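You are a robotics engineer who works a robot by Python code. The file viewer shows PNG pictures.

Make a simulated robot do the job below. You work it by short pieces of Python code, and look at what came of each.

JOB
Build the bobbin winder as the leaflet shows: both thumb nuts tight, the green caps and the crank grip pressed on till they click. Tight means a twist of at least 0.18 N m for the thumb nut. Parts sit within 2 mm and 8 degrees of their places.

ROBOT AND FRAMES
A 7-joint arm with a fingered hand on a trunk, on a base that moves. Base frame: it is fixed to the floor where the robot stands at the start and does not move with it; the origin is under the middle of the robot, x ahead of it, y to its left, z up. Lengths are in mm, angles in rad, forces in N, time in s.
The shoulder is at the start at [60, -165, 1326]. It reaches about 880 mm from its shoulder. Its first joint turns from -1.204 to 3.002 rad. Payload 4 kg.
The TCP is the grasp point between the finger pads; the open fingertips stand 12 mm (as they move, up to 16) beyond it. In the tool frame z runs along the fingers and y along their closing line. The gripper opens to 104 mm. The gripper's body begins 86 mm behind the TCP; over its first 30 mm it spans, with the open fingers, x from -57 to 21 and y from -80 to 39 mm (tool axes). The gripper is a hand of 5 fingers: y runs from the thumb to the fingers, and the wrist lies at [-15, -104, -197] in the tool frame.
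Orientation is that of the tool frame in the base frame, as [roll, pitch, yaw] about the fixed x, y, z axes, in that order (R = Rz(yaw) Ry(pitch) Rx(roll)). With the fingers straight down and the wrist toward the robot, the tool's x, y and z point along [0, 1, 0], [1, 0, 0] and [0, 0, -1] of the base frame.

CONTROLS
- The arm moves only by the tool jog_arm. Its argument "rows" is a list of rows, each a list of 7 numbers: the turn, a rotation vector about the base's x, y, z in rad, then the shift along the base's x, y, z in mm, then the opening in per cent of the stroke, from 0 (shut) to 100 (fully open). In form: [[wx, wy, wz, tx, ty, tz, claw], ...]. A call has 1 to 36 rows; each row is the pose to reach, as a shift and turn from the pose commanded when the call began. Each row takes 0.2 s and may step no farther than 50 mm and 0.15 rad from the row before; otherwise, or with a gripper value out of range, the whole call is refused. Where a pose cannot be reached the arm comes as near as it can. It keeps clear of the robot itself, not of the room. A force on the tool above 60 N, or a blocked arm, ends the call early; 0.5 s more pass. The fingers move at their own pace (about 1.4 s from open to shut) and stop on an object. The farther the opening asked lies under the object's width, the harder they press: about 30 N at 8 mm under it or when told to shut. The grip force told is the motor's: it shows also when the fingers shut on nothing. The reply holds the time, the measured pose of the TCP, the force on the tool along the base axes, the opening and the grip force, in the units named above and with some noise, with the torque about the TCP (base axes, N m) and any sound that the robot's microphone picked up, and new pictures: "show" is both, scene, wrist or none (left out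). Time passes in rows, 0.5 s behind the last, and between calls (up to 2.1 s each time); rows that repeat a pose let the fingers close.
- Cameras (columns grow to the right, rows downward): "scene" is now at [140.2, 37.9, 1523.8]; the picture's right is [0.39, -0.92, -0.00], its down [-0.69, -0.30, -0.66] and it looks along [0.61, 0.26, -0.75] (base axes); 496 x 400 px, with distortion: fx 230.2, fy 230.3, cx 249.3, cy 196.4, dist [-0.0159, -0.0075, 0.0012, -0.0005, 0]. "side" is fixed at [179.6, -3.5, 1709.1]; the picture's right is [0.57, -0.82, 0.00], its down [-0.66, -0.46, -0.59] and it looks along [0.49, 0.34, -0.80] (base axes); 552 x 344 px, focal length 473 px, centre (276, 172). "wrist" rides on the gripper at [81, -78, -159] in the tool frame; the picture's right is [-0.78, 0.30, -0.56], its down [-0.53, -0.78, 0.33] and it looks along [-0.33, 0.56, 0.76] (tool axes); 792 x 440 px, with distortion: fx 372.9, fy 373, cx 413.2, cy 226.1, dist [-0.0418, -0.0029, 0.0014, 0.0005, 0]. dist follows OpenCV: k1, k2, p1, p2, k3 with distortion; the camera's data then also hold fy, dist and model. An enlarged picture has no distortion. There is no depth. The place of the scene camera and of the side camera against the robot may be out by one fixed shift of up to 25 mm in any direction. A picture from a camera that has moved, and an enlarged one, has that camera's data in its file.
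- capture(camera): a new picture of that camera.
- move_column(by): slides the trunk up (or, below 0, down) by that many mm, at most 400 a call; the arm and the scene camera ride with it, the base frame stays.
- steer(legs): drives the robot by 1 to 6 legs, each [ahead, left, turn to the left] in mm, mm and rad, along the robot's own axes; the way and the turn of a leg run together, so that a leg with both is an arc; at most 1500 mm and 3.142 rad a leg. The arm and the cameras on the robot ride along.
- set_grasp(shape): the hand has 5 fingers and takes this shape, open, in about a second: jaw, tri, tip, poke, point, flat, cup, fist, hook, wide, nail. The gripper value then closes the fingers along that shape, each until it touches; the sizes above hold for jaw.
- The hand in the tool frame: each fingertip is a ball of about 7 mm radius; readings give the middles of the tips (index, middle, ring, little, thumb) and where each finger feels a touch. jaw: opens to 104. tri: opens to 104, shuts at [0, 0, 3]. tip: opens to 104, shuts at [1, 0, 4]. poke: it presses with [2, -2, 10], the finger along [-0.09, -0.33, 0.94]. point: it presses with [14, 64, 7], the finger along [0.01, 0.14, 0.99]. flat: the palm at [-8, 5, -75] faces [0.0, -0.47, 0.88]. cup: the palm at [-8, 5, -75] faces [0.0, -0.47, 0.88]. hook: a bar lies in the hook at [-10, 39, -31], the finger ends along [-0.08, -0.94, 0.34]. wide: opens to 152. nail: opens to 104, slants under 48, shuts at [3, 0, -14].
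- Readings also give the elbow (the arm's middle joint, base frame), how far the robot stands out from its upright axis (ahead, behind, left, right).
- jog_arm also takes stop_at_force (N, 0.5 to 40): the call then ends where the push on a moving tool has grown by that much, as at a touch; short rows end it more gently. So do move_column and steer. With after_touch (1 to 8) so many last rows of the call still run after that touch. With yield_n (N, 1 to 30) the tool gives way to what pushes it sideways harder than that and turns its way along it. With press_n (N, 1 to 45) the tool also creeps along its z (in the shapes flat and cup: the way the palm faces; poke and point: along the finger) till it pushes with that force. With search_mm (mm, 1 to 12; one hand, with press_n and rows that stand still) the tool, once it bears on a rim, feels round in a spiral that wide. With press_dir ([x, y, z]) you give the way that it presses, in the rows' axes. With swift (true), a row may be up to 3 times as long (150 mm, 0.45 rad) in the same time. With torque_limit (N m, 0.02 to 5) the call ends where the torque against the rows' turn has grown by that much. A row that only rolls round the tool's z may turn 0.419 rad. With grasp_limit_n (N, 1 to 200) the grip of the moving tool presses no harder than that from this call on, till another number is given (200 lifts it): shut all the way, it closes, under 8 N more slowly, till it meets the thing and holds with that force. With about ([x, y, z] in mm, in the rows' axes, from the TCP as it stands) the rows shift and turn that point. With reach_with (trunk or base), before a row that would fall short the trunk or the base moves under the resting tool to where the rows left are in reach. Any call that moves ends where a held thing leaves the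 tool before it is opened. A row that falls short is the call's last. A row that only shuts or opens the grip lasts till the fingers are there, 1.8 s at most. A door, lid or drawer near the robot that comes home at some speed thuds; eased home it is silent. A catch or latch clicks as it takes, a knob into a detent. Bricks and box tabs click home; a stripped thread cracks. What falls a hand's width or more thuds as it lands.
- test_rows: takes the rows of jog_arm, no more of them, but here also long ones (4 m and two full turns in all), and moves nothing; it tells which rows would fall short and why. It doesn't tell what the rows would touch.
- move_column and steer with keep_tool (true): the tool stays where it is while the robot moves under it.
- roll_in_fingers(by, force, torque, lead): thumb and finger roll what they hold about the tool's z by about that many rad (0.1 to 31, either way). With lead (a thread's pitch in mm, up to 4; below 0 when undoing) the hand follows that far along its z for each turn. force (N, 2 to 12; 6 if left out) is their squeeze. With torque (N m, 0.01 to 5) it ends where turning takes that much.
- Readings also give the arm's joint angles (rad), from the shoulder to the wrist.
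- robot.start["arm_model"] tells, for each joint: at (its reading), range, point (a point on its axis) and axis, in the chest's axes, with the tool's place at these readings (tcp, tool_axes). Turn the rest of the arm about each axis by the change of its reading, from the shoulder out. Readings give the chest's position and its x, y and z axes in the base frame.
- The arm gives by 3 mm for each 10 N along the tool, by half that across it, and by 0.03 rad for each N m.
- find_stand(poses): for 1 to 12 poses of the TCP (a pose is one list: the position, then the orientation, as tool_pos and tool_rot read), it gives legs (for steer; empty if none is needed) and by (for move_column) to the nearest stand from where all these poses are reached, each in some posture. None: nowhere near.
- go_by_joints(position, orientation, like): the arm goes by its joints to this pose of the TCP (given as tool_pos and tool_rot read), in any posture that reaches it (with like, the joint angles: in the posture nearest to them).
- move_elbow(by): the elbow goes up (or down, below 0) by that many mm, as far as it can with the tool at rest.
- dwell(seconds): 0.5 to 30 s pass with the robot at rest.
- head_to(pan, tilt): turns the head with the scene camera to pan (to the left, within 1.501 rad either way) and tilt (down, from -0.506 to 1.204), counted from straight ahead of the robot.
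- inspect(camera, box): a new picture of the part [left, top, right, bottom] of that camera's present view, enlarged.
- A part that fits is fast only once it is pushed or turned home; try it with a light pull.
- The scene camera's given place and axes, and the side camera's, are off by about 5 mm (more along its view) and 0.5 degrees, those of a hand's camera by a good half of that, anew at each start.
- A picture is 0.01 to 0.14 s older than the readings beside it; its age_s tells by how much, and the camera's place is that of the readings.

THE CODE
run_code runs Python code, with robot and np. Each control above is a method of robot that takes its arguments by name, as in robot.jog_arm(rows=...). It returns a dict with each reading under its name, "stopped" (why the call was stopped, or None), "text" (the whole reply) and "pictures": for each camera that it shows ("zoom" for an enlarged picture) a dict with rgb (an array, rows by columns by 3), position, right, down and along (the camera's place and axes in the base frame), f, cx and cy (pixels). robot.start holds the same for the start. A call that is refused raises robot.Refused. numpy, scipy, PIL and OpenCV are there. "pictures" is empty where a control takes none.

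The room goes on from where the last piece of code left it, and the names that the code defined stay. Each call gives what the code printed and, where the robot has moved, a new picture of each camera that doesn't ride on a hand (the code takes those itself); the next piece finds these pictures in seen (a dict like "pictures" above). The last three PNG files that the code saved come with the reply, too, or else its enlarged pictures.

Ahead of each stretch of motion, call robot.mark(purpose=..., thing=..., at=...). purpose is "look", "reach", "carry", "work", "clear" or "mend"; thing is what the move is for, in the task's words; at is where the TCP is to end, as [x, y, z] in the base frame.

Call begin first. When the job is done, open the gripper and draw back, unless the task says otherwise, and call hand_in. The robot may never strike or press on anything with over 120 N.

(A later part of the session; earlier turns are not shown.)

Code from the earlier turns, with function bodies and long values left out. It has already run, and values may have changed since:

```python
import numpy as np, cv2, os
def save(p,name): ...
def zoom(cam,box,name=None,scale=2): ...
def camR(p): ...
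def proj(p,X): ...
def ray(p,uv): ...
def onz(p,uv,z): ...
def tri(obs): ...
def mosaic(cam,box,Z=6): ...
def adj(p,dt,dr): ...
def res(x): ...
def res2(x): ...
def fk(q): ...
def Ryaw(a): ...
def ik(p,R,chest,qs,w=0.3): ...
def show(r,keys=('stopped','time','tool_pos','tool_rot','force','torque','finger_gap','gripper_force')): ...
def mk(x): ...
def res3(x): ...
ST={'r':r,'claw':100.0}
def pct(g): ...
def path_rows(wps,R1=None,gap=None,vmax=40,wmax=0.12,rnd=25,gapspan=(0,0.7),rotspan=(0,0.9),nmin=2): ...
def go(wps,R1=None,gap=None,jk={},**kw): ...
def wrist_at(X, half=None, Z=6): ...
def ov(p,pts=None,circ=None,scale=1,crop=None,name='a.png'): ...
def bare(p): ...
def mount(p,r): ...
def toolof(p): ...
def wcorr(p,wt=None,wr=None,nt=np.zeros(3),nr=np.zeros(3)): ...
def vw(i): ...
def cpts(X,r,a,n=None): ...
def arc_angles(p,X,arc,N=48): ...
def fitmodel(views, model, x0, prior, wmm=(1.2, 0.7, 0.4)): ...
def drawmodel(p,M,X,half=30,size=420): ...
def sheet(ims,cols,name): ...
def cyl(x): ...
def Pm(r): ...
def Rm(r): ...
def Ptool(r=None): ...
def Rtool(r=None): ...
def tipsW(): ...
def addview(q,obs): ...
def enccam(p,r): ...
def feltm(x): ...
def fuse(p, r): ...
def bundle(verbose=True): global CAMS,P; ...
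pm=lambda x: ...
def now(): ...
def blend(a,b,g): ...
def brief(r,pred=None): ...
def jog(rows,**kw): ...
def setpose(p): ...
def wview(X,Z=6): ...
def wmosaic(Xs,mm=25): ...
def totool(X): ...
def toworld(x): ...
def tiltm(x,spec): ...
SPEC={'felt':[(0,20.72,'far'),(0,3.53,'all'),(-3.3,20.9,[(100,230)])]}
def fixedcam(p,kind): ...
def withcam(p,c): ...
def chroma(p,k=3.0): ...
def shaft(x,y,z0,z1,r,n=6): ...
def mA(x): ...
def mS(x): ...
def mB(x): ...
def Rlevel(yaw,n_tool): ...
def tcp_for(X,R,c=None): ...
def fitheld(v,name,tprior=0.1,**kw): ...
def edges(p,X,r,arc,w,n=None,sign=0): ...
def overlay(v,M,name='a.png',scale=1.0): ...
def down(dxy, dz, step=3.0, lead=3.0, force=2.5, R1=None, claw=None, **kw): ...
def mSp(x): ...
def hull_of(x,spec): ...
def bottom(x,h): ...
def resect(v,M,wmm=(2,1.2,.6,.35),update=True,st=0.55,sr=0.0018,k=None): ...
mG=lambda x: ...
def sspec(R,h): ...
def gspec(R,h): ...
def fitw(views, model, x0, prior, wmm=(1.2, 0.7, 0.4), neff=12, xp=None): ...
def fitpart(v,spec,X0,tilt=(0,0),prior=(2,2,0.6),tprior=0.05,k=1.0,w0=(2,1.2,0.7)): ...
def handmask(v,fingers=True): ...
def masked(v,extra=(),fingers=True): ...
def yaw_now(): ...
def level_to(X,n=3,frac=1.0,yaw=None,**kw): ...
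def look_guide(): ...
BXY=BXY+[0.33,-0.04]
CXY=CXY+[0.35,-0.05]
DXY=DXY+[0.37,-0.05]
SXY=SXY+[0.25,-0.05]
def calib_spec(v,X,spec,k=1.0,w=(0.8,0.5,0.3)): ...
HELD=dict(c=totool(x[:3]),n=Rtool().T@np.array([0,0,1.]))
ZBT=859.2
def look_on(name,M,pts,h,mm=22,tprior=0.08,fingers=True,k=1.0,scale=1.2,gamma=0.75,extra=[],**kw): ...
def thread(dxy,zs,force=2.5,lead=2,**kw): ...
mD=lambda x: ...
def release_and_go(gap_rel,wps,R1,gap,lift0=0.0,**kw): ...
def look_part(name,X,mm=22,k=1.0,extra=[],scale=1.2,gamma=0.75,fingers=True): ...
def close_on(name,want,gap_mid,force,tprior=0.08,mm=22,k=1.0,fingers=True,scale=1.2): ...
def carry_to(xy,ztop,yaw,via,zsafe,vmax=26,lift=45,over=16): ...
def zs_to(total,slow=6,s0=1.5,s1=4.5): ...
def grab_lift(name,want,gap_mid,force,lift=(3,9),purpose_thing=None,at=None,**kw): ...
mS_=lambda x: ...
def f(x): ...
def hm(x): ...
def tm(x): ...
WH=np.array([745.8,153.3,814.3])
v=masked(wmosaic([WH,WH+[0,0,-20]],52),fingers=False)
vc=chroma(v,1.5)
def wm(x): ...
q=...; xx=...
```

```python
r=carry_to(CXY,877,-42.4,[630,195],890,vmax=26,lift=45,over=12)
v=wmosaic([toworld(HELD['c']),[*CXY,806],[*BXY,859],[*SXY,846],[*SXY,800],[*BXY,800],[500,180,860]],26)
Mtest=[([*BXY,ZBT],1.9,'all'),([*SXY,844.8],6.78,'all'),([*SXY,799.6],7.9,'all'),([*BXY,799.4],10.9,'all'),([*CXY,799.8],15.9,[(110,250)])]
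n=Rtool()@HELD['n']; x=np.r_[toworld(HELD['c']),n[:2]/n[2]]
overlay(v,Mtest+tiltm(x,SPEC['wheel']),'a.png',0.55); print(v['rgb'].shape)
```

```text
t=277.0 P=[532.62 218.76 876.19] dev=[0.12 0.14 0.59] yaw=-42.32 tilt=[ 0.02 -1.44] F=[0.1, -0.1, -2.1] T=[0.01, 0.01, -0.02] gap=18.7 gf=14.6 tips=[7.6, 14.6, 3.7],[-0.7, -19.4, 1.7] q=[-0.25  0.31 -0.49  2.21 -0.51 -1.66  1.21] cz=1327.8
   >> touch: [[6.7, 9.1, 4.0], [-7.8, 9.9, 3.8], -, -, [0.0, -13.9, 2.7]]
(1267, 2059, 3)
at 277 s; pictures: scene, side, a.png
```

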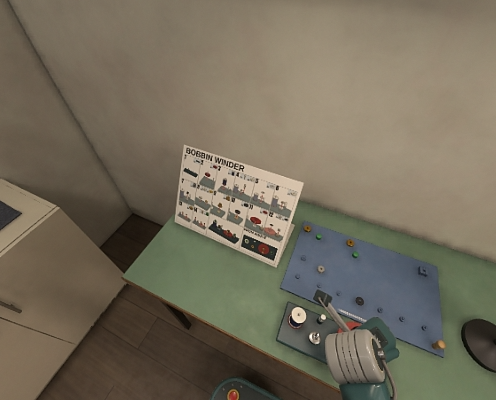

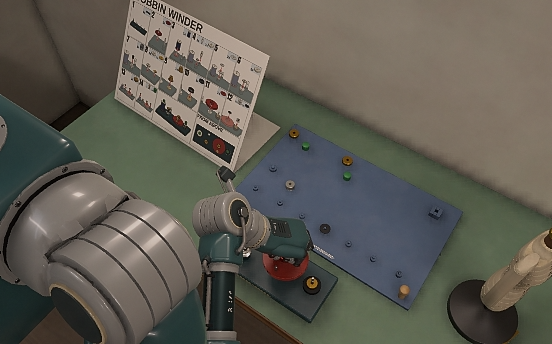

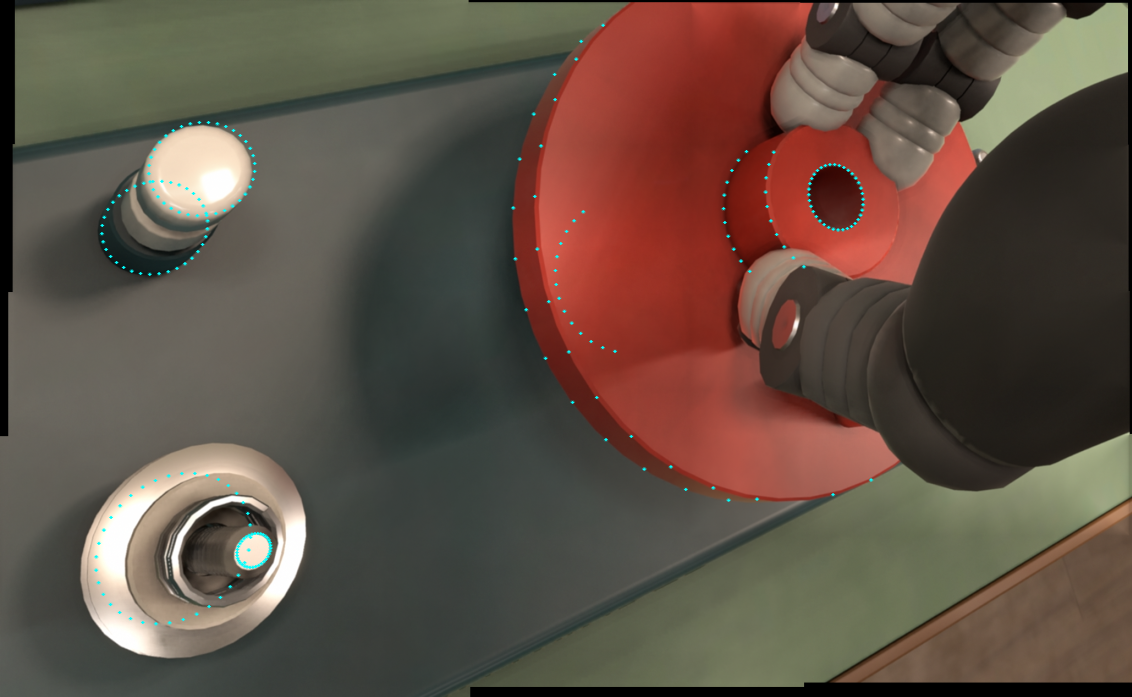

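```python
MBS=[([*BXY,ZBT],1.9,'all'),([*SXY,799.6],7.9,[(100,260)])]
WPTS=[[*BXY,859],[*SXY,800],[500,180,860],[570,245,860]]
v,x=look_on('wheel',MBS,WPTS,24,mm=22,k=1.5,fingers=False,scale=0.55)
```

```text
resect: tool shift [-0.04 -0.4  -0.23] rot mrad [-1.68 -0.06 -1.08] N 70 inliers 0.63
held [531.37 218.55 876.94] tilt deg [-0.19  0.29] q 0.97 in tool [-0.7  -1.01 -0.99] change [-0.12 -0.03  0.12]
bottom [531.45 218.43 852.94]
at 277 s; pictures: a.png
```

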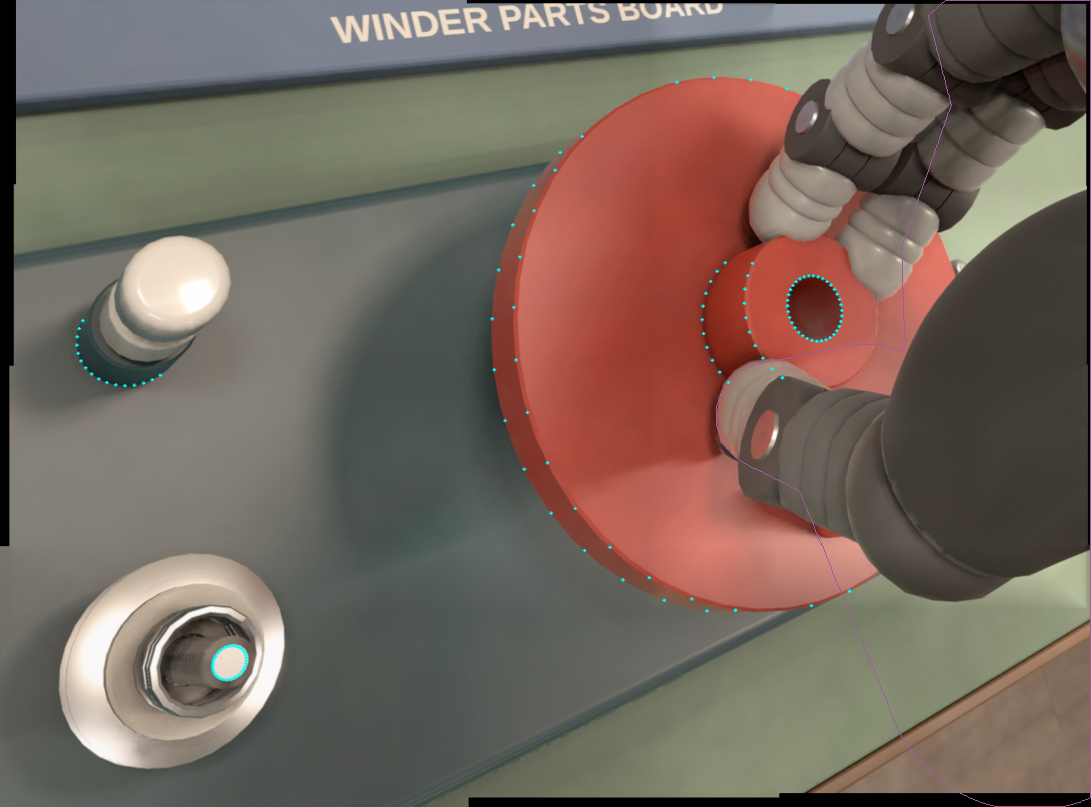

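```python
zs=[2,5.5,10,14.5,18,20,21.5,23,24.8,27.5,31.5,35,37.5,40,43,45.2,46.6]
r=thread([0.0,0.5],zs,lead=2,force=4)
v,x=look_on('wheel',MBS,[[*BXY,859],[*SXY,800],[500,180,Ptool()[2]-15],[570,245,Ptool()[2]-15]],24,mm=22,k=1.5,fingers=False,scale=0.5,extra=[([*CXY,847.6],1.9,'all')])
```

```text
t=280.9 P=[532.75 219.21 829.52] dev=[0.32 0.69 0.33] yaw=-42.36 tilt=[ 0.09 -1.55] F=[-0.4, -0.3, -0.3] T=[0.02, 0.01, 0.02] gap=16.4 gf=14.0 tips=[8.6, 13.9, 2.7],[-0.6, -18.9, 3.0] q=[-0.28  0.3  -0.49  2.08 -0.53 -1.52  1.29] cz=1327.9
   >> touch: [[6.9, 9.4, 4.4], [-7.6, 10.3, 3.7], -, -, [-0.3, -13.9, 3.5]]
resect: tool shift [-0.34 -0.62 -0.24] rot mrad [-0.99 -0.2  -0.39] N 70 inliers 0.59
held [531.28 219.19 830.05] tilt deg [-0.05  0.2 ] q 0.95 in tool [-0.33 -1.22 -0.8 ] change [ 0.38 -0.21  0.2 ]
bottom [531.3  219.11 806.05]
at 281 s; pictures: scene, side, a.png
```

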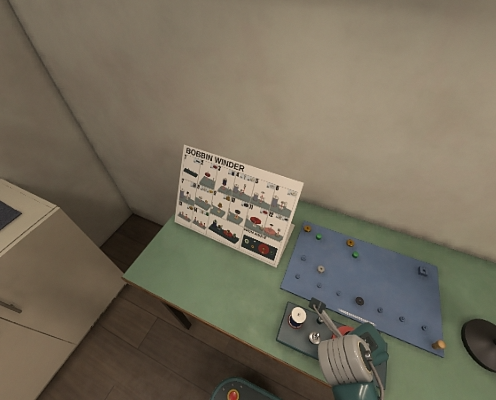

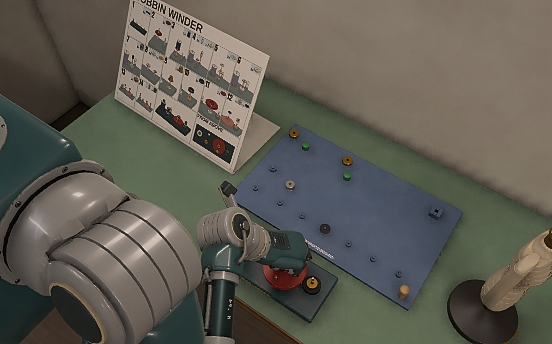

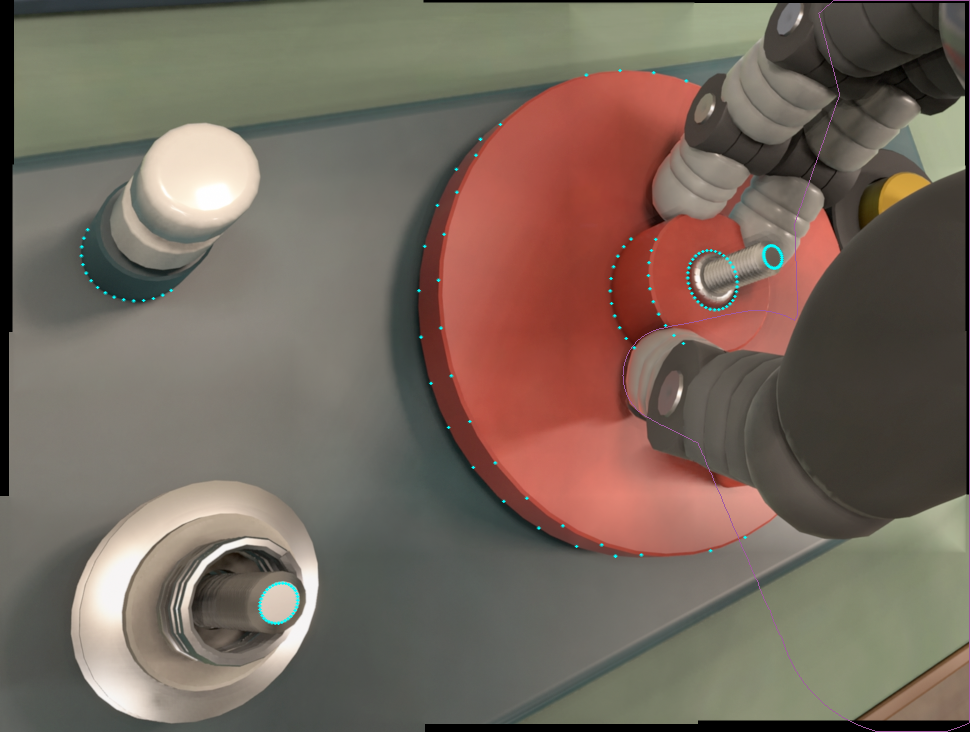

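```python
robot.mark(purpose='clear',thing='red wheel',at=[532.5,218.6,875])
r=jog([[0,0,0,0,0,0,pct(32)],[0,0,0,0,0,1,pct(33)]])
BO=np.array([716.9,329.8,802.4]); R1=Ryaw(0); T=BO-R1@np.array([-0.4,0.8,2.5]); p=Ptool()
robot.mark(purpose='reach',thing='bobbin',at=list(map(float,T-[0,0,3])))
r=go([p+[0,0,50],[630,275,880],T+[0,0,45],T],R1,gap=32,vmax=36,rnd=22,gapspan=(0.2,0.6),rotspan=(0.2,0.8))
v=masked(wmosaic([BO+[0,0,-5]],24),fingers=False); vc=chroma(v,1.5)
def bm(x):
    c=np.r_[x[:3]]
    return [(c,x[3],'all'),(c+[0,0,-0.3],x[4],[(-80,80)]),(c+[0,0,x[5]],x[4],[(115,245)]),(c+[0,0,x[6]],x[4],[(130,230)])]
xx,q=fitmodel([vc],bm,[*BO,3.35,10.5,-11.7,-1.2],[2,2,.3,.1,.4,.6,.4],wmm=(2,1.2,.7,.4)); print(xx,q,totool(xx[:3])); overlay(v,bm(xx),'a.png',1.2); print(ST['r']['fingertips'])
```

```text
t=282.5 P=[532.04 218.96 830.  ] dev=[-0.73  0.74 -0.54] yaw=-42.35 tilt=[ 0.12 -1.6 ] F=[0.7, 0.1, 0.5] T=[-0.01, 0.02, 0.04] gap=30.9 gf=0.1 tips=[8.8, 22.9, 4.2],[-0.4, -25.6, 3.3] q=[-0.28  0.31 -0.5   2.09 -0.52 -1.54  1.3 ] cz=1326.2
t=286.0 P=[716.6  330.41 805.51] dev=[1.   0.42 1.22] yaw=-0.04 tilt=[-0.15  0.01] F=[0.2, -0.3, 0.3] T=[0.0, -0.04, 0.04] gap=30.9 gf=0.1 tips=[8.8, 22.9, 4.2],[-0.4, -25.6, 3.3] q=[ 0.25  0.24 -0.64  1.56 -0.06 -1.1   0.71] cz=1326.3
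[716.9  329.76 802.4    3.41  10.53 -11.28  -0.38] 0.91 [-0.65  0.31  3.11]
[[8.8, 22.9, 4.2], [-9.4, 23.9, 4.2], [-25.1, -6.7, -54.6], [-35.3, -7.7, -62.0], [-0.4, -25.6, 3.3]]
at 286 s; pictures: scene, side, a.png
```

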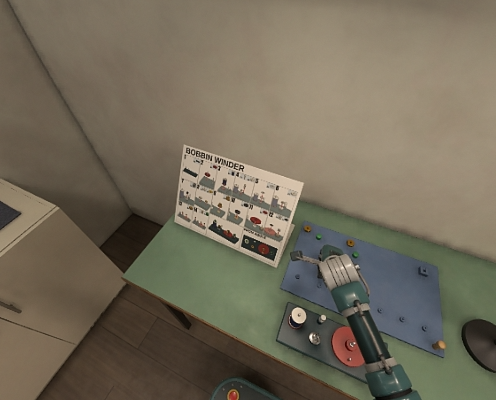

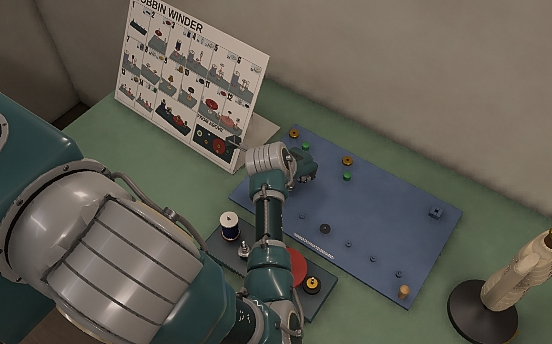

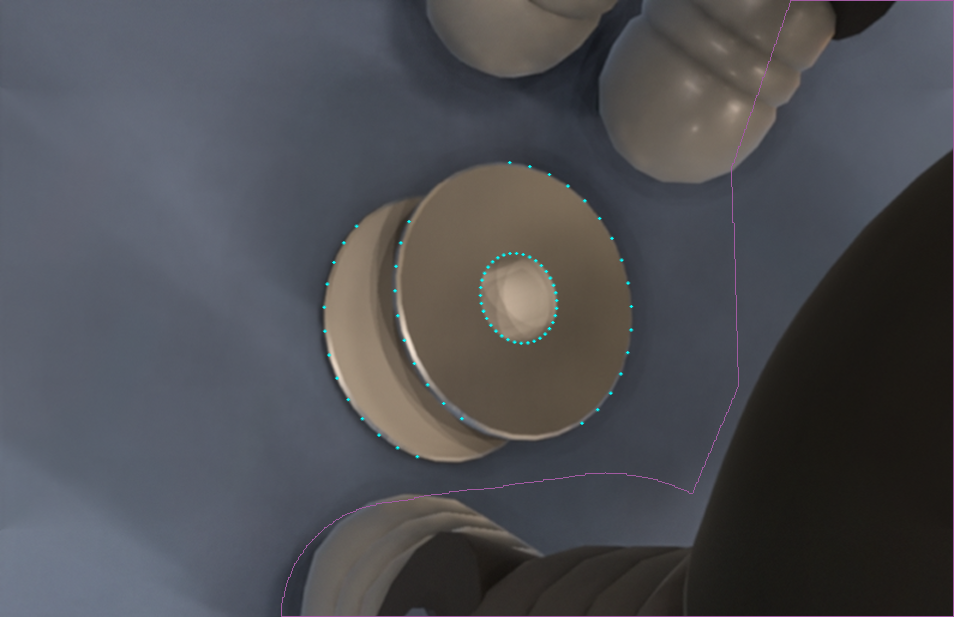

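```python
SPEC['bobbin']=[(0,3.41,'all'),(-0.3,10.53,[(-80,80)]),(-11.28,10.53,[(115,245)]),(-0.4,10.53,[(130,230)])]
HELD.update(c=totool(xx[:3]),n=Rtool().T@np.array([0,0,1.]))
out=grab_lift('bobbin',[-0.4,0.2,-0.1],24,5,purpose_thing='bobbin onto spindle D',at=[531.5,155,833],k=1.5,mm=26,fingers=False,scale=1.1)
```

```text
t=287.7 P=[716.61 330.64 802.36] dev=[-0.18  0.95  0.11] yaw=-0.10 tilt=[-0.23  0.01] F=[0.8, 0.3, -0.3] T=[0.02, -0.02, 0.01] gap=13.5 gf=4.3 tips=[7.7, 13.2, 4.3],[-0.2, -16.6, 3.1] q=[ 0.25  0.24 -0.64  1.54 -0.07 -1.1   0.71] cz=1326.3
   >> touch: [[5.5, 8.6, 3.9], [-6.0, 8.2, 4.5], -, -, [0.8, -10.7, 3.0]]
held [716.53 329.74 802.28] tilt deg [1.52 0.45] q 0.9 in tool [-0.9  -0.08  0.08] change [-0.02 -0.37  0.12]
t=288.5 P=[716.98 330.48 811.25] dev=[ 0.74 -0.32 -0.21] yaw=-0.10 tilt=[-0.23  0.01] F=[-0.2, -0.2, 0.4] T=[0.01, 0.0, 0.03] gap=13.4 gf=5.2 tips=[7.7, 13.2, 4.3],[-0.2, -16.6, 3.1] q=[ 0.25  0.24 -0.64  1.57 -0.06 -1.12  0.7 ] cz=1326.3
   >> touch: [[5.9, 7.9, 3.5], [-5.9, 8.7, 3.8], -, -, [0.3, -10.0, 3.4]]
held [716.79 329.67 811.28] tilt deg [1.99 0.94] q 0.89 in tool [-0.8  -0.2  -0.02] change [ 0.09 -0.11 -0.1 ]
bottom [716.65 329.61 807.28]
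at 289 s; pictures: scene, side, a.png
```

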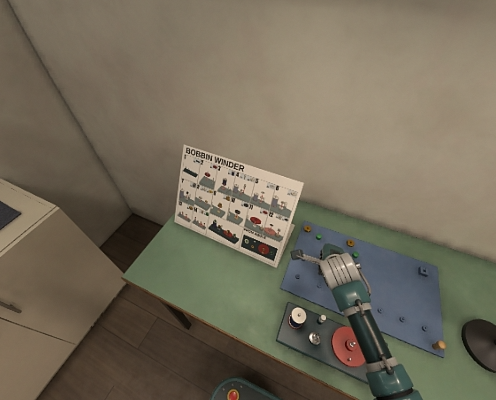

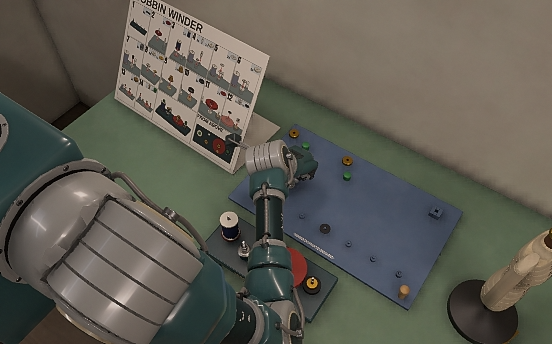

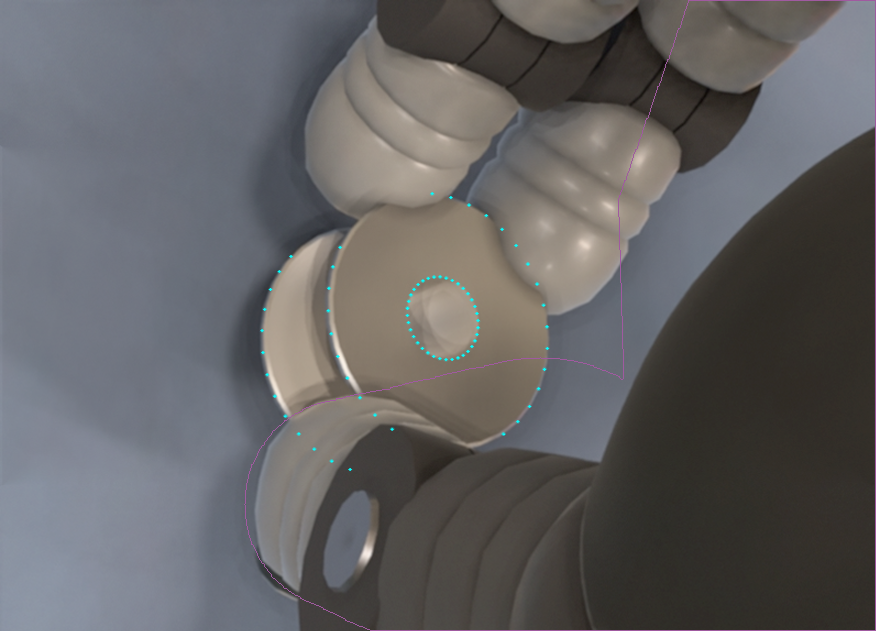

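```python
SPEC['bobbin']=[(0,3.41,'all'),(-0.3,10.53,[(-80,-20)]),(-11.28,10.53,[(115,245)]),(-0.4,10.53,[(130,230)])]
r=carry_to(DXY,862.3,-3,[630,225],880,vmax=28,lift=40,over=14)
MCt=[([*CXY,847.6],1.9,'all')]
MDh=shaft(*DXY,825,833,2.95,4)+[([*DXY,822.3],3.15,[(110,250)])]
v,x=look_on('bobbin',MCt+MDh,[[*DXY,810],[*CXY,847]],11.7,mm=22,k=1.5,fingers=False,scale=0.9,extra=[([*DXY,821.8],10.82,'all')])
```

```text
t=292.2 P=[531.21 155.88 861.96] dev=[-1.    0.27 -0.66] yaw=-2.92 tilt=[1.85 0.8 ] F=[-0.9, 0.1, 0.6] T=[0.01, 0.03, 0.01] gap=11.3 gf=5.5 tips=[9.2, 11.7, 3.7],[0.0, -17.0, 3.7] q=[-0.47  0.79 -0.27  2.24  0.03 -0.98  0.86] cz=1328.1
   >> touch: [[6.2, 7.8, 4.1], [-6.1, 8.3, 3.5], -, -, [-1.1, -11.3, 2.7]]
resect: tool shift [-0.55 -0.69  0.01] rot mrad [-0.73  0.15  0.36] N 66 inliers 0.65
held [530.06 154.32 861.62] tilt deg [-1.52  0.37] q 0.97 in tool [-0.9  -0.57  0.32] change [-0.1  -0.38  0.35]
bottom [530.36 154.24 849.92]
at 292 s; pictures: scene, side, a.png
```

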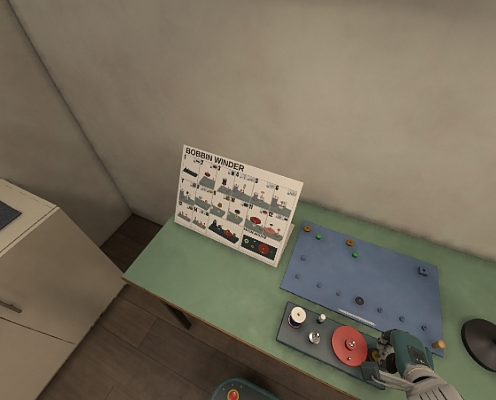

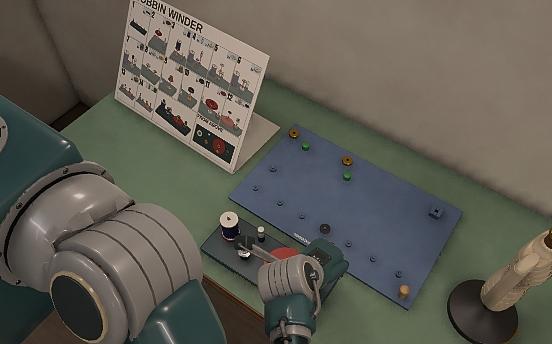

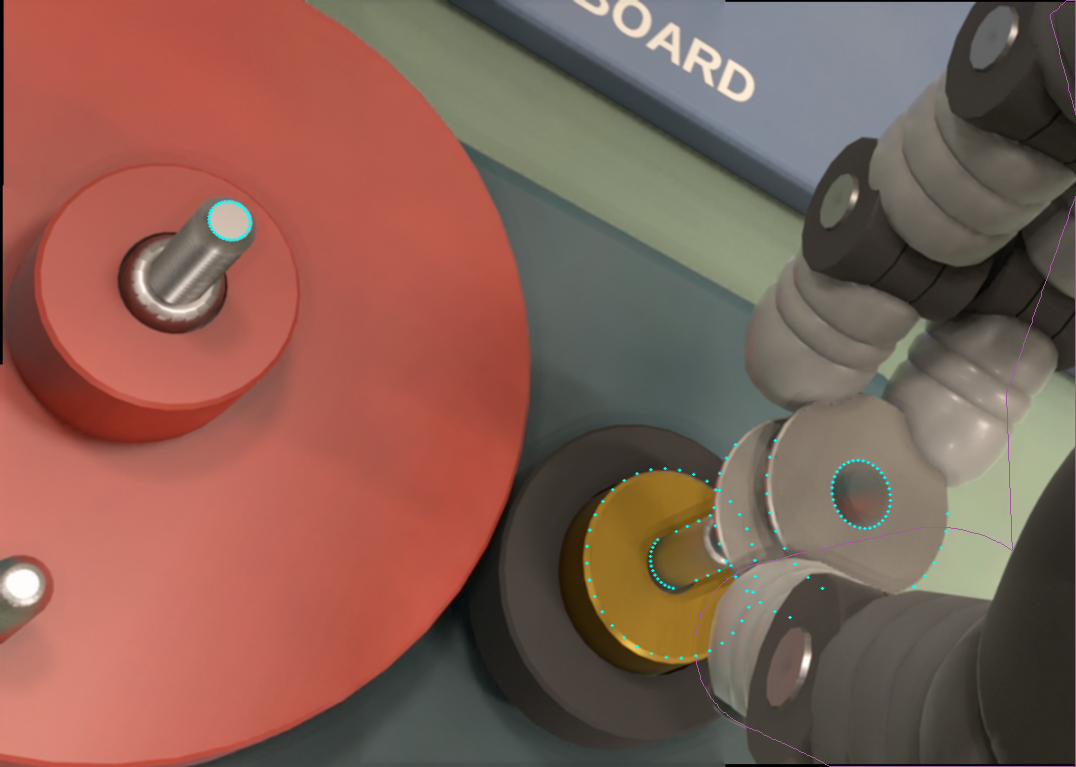

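```python
zs=[0.8,2.2,4,6.5,9.5,12,13.5,15,16.5,18.5,21.5,24.5,26.5,27.4]
r=thread([1.1,0.7],zs,lead=2,force=3)
v,x=look_on('bobbin',MCt,[[*DXY,810],[*CXY,847],[*DXY,846]],11.7,mm=22,k=1.5,fingers=False,scale=0.8,extra=[([*DXY,845.7],1.35,'all')])
```

```text
t=295.5 P=[531.63 156.08 834.5 ] dev=[-0.26  0.38 -0.14] yaw=-2.91 tilt=[1.86 0.75] F=[0.2, 0.3, 0.1] T=[0.01, 0.0, 0.01] gap=11.9 gf=3.8 tips=[9.2, 11.7, 3.7],[0.2, -16.0, 3.7] q=[-0.46  0.74 -0.3   2.15 -0.01 -0.92  0.85] cz=1328.1
   >> touch: [[5.0, 8.0, 3.2], [-5.9, 8.0, 3.9], -, -, [-0.6, -9.6, 3.9]]
resect: tool shift [-0.04 -0.15 -0.27] rot mrad [-0.12  0.11  0.03] N 48 inliers 0.67
held [532.1  154.84 834.12] tilt deg [-3.58 -2.56] q 0.55 in tool [-1.06  0.56  0.11] change [-0.15  1.13 -0.21]
bottom [532.83 155.36 822.46]
at 295 s; pictures: scene, side, a.png
```

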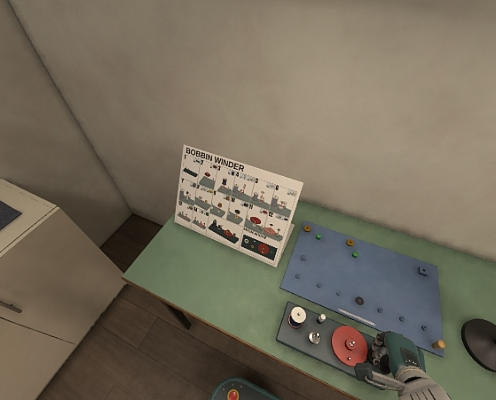

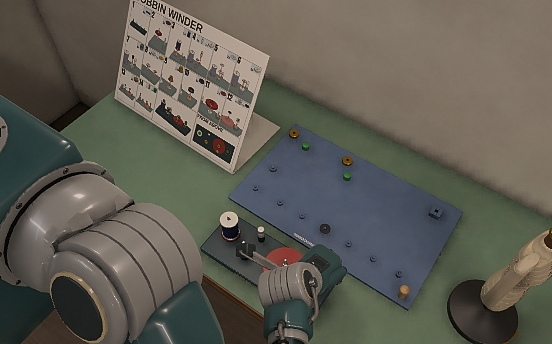

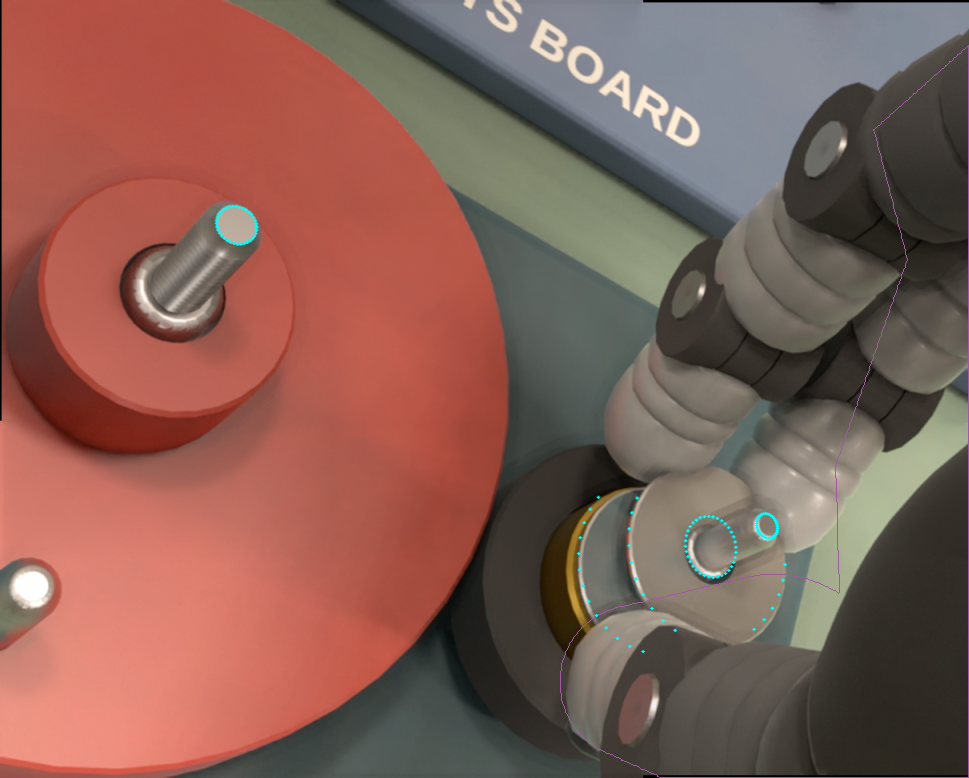

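```python
robot.mark(purpose='clear',thing='bobbin',at=[531.6,156,872])
r=jog([[0,0,0,0,0,0.2,pct(26)],[0,0,0,0,0,1.2,pct(28)]])
BL=np.array([663.6,202.6,799.9]); R1=Ryaw(20); T=BL-R1@np.array([1.0,-1.7,-10.0]); p=Ptool()
robot.mark(purpose='reach',thing='black washer',at=list(map(float,T)))
r=go([p+[0,0,38],[600,178,872],T+[0,0,50]],R1,vmax=30,rnd=20,rotspan=(0.2,0.9))
r=robot.set_grasp(shape='nail'); ST['claw']=100.; brief(r,ST['pose'])
v=masked(wmosaic([BL],20)); vc=chroma(v,1.0)
def km(x):
    c=np.r_[x[:3]]
    return [(c,x[3],'all'),(c+[0,0,-0.3],x[4],[(-85,85)]),(c+[0,0,x[5]],x[4],[(110,250)])]
xx,q=fitmodel([vc],km,[*BL,3.3,12,-2.2],[2,2,.3,.2,.4,.6],wmm=(2,1.2,.7,.4)); print(xx,q,totool(xx[:3]))
overlay(dict(v,rgb=np.clip(255*(v['rgb']/255.)**0.6,0,255).astype(np.uint8)),km(xx),'a.png',1.2)
```

```text
t=297.2 P=[531.89 155.76 835.88] dev=[ 0.59 -0.32  0.9 ] yaw=-2.89 tilt=[1.9  0.74] F=[0.8, -0.3, 0.1] T=[-0.02, -0.03, 0.0] gap=25.1 gf=0.1 tips=[8.7, 21.4, 4.0],[-0.8, -21.5, 3.1] q=[-0.46  0.75 -0.29  2.16 -0.01 -0.92  0.85] cz=1328.1
t=299.4 P=[665.84 202.37 839.85] dev=[ 0.59  0.26 -0.11] yaw=19.97 tilt=[-0.13  0.14] F=[-0.1, 0.3, 0.5] T=[-0.02, 0.05, 0.03] gap=25.1 gf=0.1 tips=[8.7, 21.4, 4.0],[-0.8, -21.5, 3.1] q=[ 0.15  0.74 -0.6   1.82  0.49 -0.89  0.34] cz=1325.8
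t=300.3 P=[665.86 202.37 839.93] dev=[0.05 0.   0.17] yaw=19.94 tilt=[-0.13  0.22] F=[0.1, 0.4, 0.0] T=[0.02, 0.03, -0.01] gap=94.4 gf=0.0 tips=[0.9, 55.6, 2.9],[0.3, -59.2, 2.8] q=[ 0.15  0.74 -0.6   1.82  0.49 -0.88  0.34] cz=1325.8
[663.23 202.44 799.89   3.26  11.95  -2.3 ] 0.8888888888888888 [ 0.78 -2.41 40.04]
at 302 s; pictures: scene, side, a.png
```

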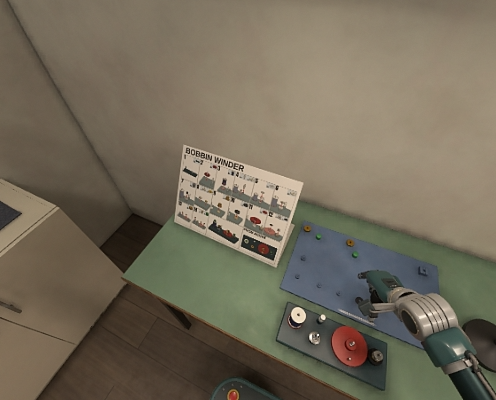

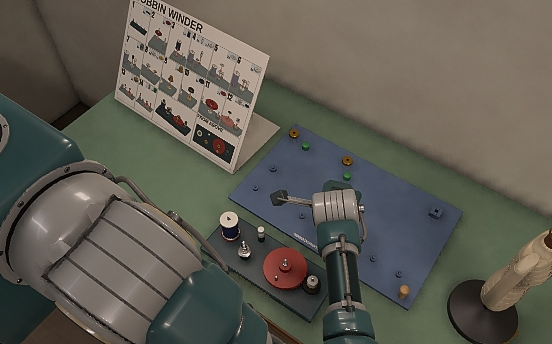

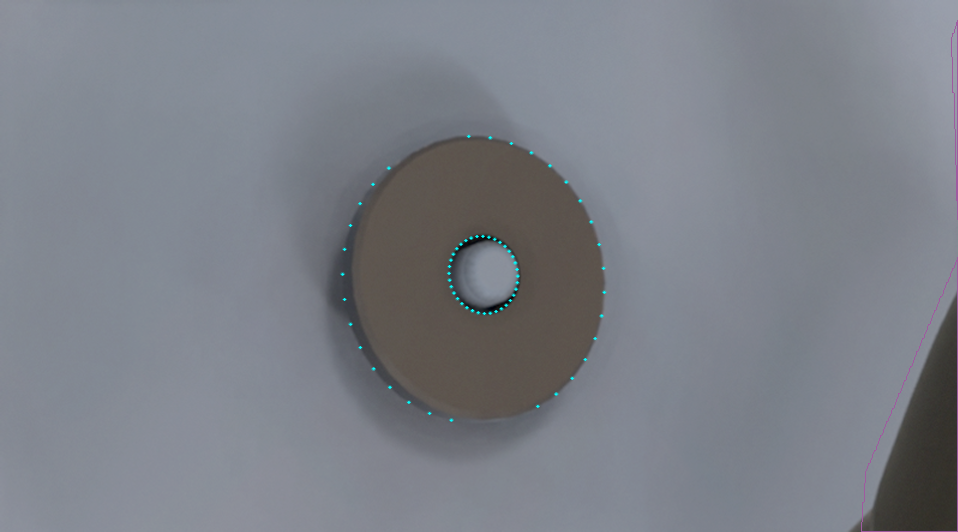

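```python
SPEC['black']=[(0,3.27,'all'),(-0.3,11.95,[(-85,85)]),(-2.3,11.95,[(110,250)])]
BL=np.array([663.35,202.5,799.9]); T=BL-Ryaw(20)@np.array([1.2,-1.7,-10.3])
r=go([T],Ryaw(20),gap=34,vmax=10,gapspan=(0,0.45),nmin=8)
v,x=look_part('black',BL,mm=22,k=1.0,gamma=0.6)
```

```text
t=306.0 P=[665.35 201.78 789.18] dev=[-0.02 -0.34 -0.83] yaw=19.93 tilt=[-0.   -0.02] F=[0.3, -0.1, 0.2] T=[0.0, 0.0, -0.02] gap=37.1 gf=0.0 tips=[2.5, 24.3, -14.1],[2.5, -28.1, -15.3] q=[ 0.13  0.68 -0.62  1.68  0.44 -0.77  0.31] cz=1325.8
part [663.45 202.02 799.61] 0.81 in tool [  0.87  -1.71 -10.42] tips mid [  2.5  -1.9 -14.7]
at 306 s; pictures: scene, side, a.png
```

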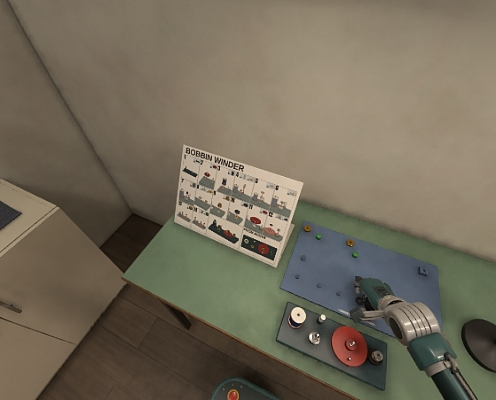

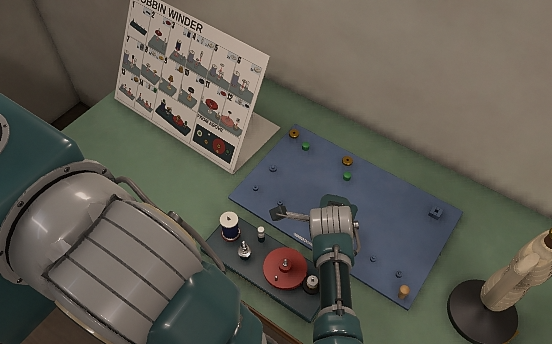

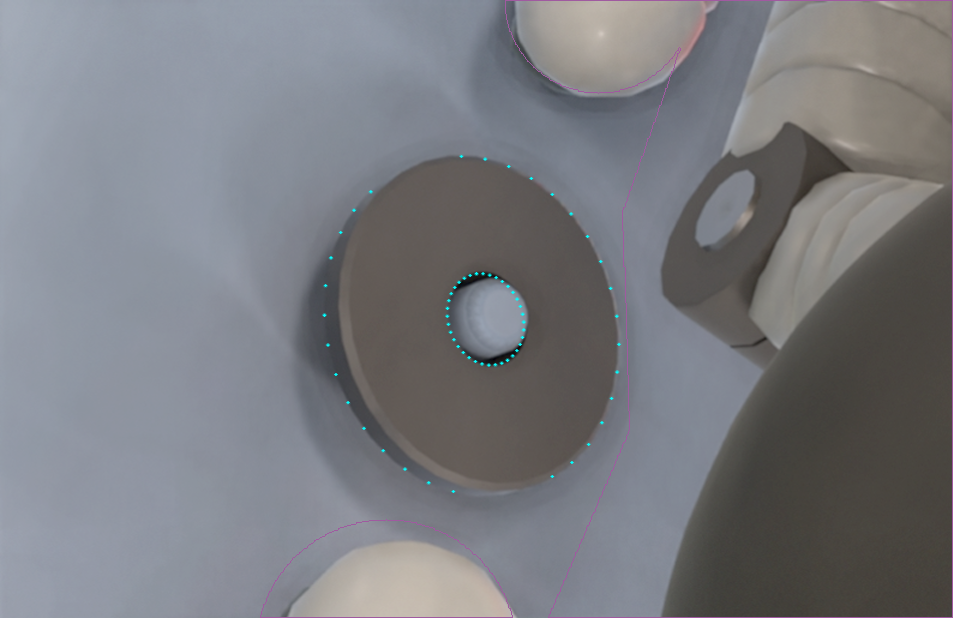

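```python
SPEC['black']=[(0,3.27,'all'),(-0.3,11.95,[(-85,85)]),(-2.3,11.95,[(110,250)]),(-0.55,11.95,[(130,230)])]
SPEC['black']=calib_spec(v,x[:3],SPEC['black'],w=(0.35,0.25))
out=grab_lift('black',[1.1,-1.7,-10.7],28,4,purpose_thing='black washer onto axle C',at=[533,219,823.5],k=1.0)
```

```text
0 3.27 -> 3.27 0.78
    -0.3 11.95 -> 11.85 0.57
    -2.3 11.95 -> 11.95 0.84
    -0.55 11.95 -> 11.85 1.0
t=307.9 P=[665.48 201.49 789.1 ] dev=[ 0.13 -0.14  0.38] yaw=19.89 tilt=[ 0.01 -0.06] F=[-0.1, -0.7, 1.3] T=[-0.02, -0.01, 0.02] gap=16.3 gf=4.3 tips=[3.6, 14.7, -12.8],[3.9, -17.9, -14.4] q=[ 0.13  0.68 -0.62  1.68  0.44 -0.77  0.31] cz=1325.8
   >> touch: [[-0.2, 9.9, -6.9], -, -, -, [-0.7, -12.1, -7.0]]
held [663.58 202.52 799.25] tilt deg [ 0.4  -0.31] q 0.76 in tool [  1.6   -1.45 -10.16] change [0.42 0.29 0.36]
t=308.6 P=[665.46 201.51 798.39] dev=[-0.05  0.04  0.58] yaw=19.84 tilt=[-0.03 -0.13] F=[0.2, -1.2, -0.5] T=[-0.02, -0.01, 0.0] gap=15.7 gf=3.7 tips=[3.6, 14.7, -12.8],[2.8, -18.2, -14.7] q=[ 0.13  0.69 -0.62  1.7   0.45 -0.79  0.31] cz=1325.8
   >> touch: [[-0.7, 10.2, -7.4], -, -, -, [-1.0, -11.3, -8.1]]
held [663.2 202.5 808.5] tilt deg [-1.73  0.26] q 0.73 in tool [  1.67  -1.8  -10.11] change [ 0.07 -0.35  0.04]
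bottom [663.33 202.48 804.5 ]
at 309 s; pictures: scene, side, a.png
```

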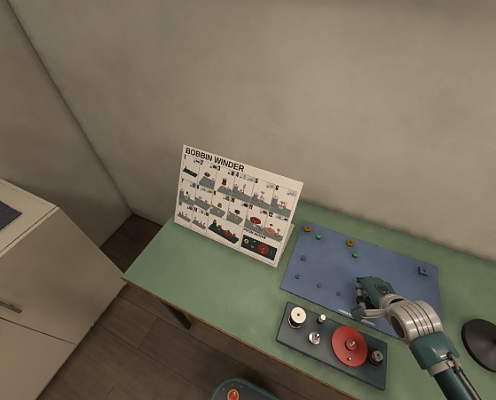

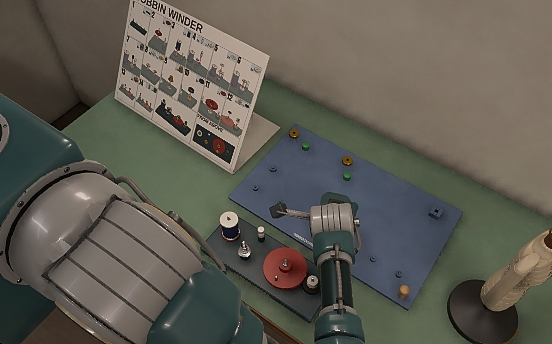

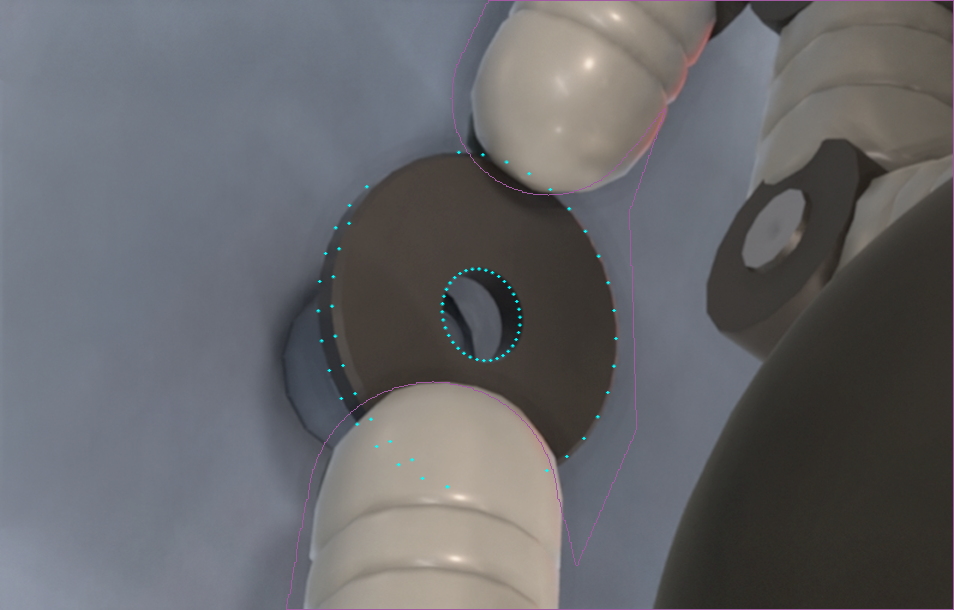

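```python
r=carry_to(CXY,854.6,20,[590,211],866,vmax=22,lift=45,over=12)
MCw=[([*CXY,830.3],5.3,[(95,265)]),([*CXY,829.8],13.0,[(95,265)])]+shaft(*CXY,833,837,2.95,3)+[([*BXY,ZBT],1.9,'all')]
v,x=look_on('black',MCw,[[*CXY,820],[*BXY,859]],2.5,mm=20,k=1.0,scale=0.85)
```

```text
t=311.3 P=[533.3  218.89 844.92] dev=[-0.21  1.76  1.  ] yaw=20.15 tilt=[-1.63  0.19] F=[0.3, -1.0, -0.4] T=[0.0, -0.01, 0.03] gap=15.7 gf=4.0 tips=[3.6, 14.7, -12.8],[2.8, -18.2, -14.7] q=[-0.22  0.86 -0.54  2.17  0.24 -0.9   0.56] cz=1326.6
   >> touch: [[-1.1, 9.3, -6.8], -, -, -, [-0.7, -12.3, -6.7]]
resect: tool shift [ 0.37 -0.1   0.12] rot mrad [-1.67 -1.28  3.03] N 89 inliers 0.74
held [531.51 219.71 855.3 ] tilt deg [-0.39  2.  ] q 0.68 in tool [  1.72  -1.97 -10.19] change [ 0.05 -0.17 -0.08]
bottom [531.52 219.62 852.8 ]
at 311 s; pictures: scene, side, a.png
```

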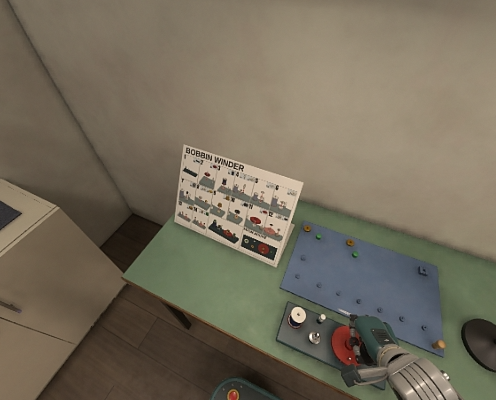

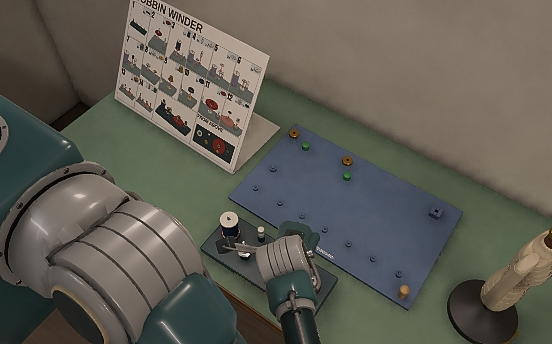

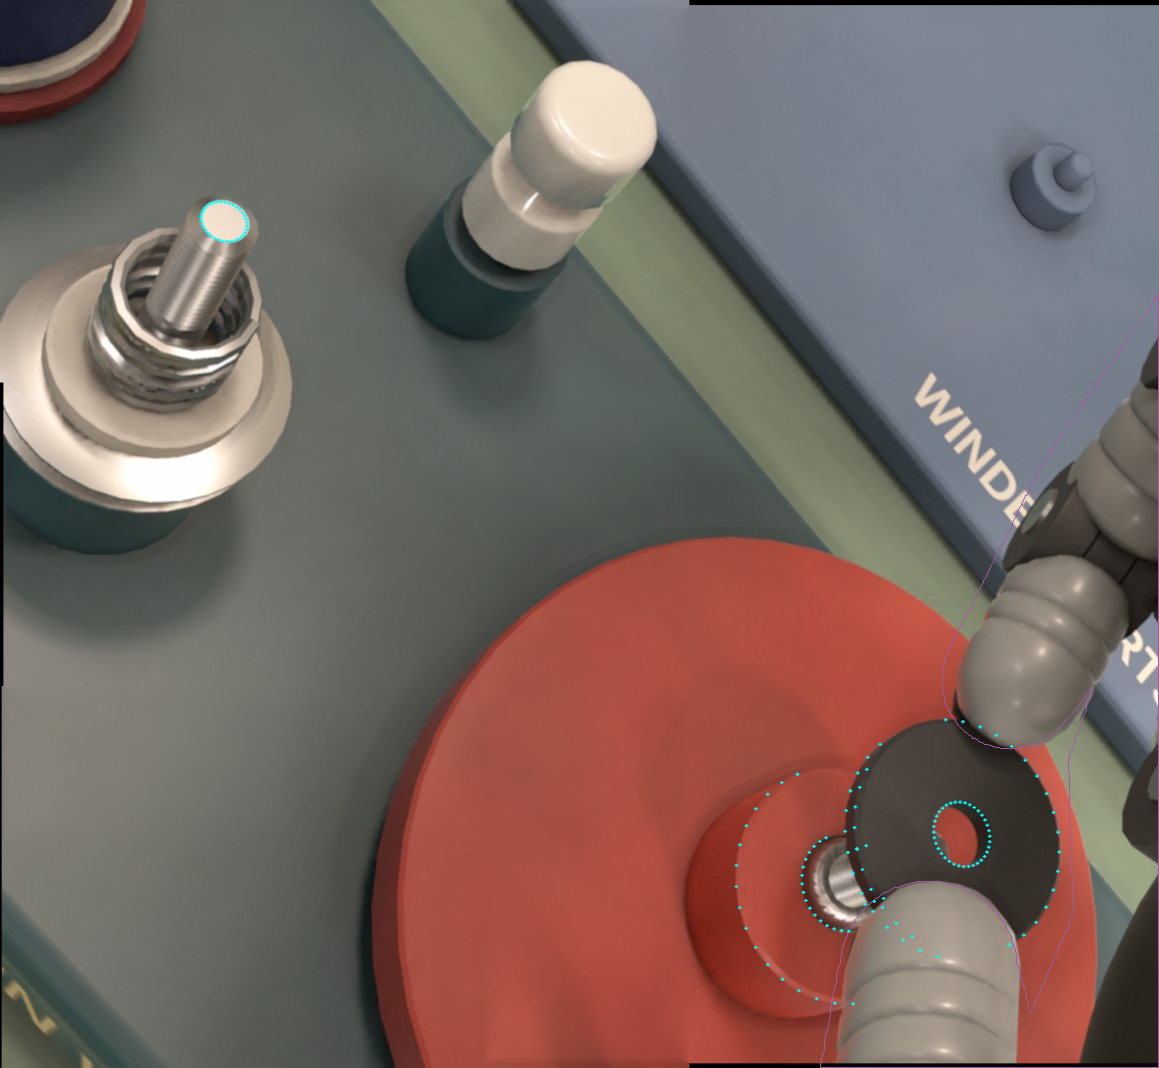

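```python
zs=[1.2,3,4.5,6,7.5,9.5,12.5,15.5,18.5,20.2,21]
r=thread([-0.1,-0.8],zs,lead=2,force=3)
v,x=look_on('black',[([*CXY,847.6],1.9,'all')],[[*CXY,820],[*CXY,847]],2.5,mm=20,k=1.0,scale=1.1)
```

```text
t=313.8 P=[533.56 217.71 824.44] dev=[-0.02 -0.56  0.78] yaw=20.29 tilt=[-1.5   0.15] F=[0.6, -0.2, 0.9] T=[-0.01, 0.01, -0.02] gap=15.8 gf=3.5 tips=[3.6, 14.7, -12.8],[2.8, -18.2, -14.7] q=[-0.23  0.83 -0.55  2.1   0.22 -0.85  0.55] cz=1326.7
   >> touch: [[-1.3, 10.1, -7.2], -, -, -, [-1.0, -12.2, -6.8]]
numpy/_core/fromnumeric.py:3860: RuntimeWarning: Mean of empty slice.
  return _methods._mean(a, axis=axis, dtype=dtype,
numpy/_core/_methods.py:144: RuntimeWarning: invalid value encountered in scalar divide
  ret = ret.dtype.type(ret / rcount)
resect: tool shift [0. 0. 0.] rot mrad [-0. -0. -0.] N 0 inliers nan
held [531.46 218.63 834.69] tilt deg [ 0.71 -0.07] q 0.77 in tool [  1.71  -1.89 -10.2 ] change [-0.01  0.08 -0.01]
bottom [531.43 218.64 832.19]
at 314 s; pictures: scene, side, a.png
```

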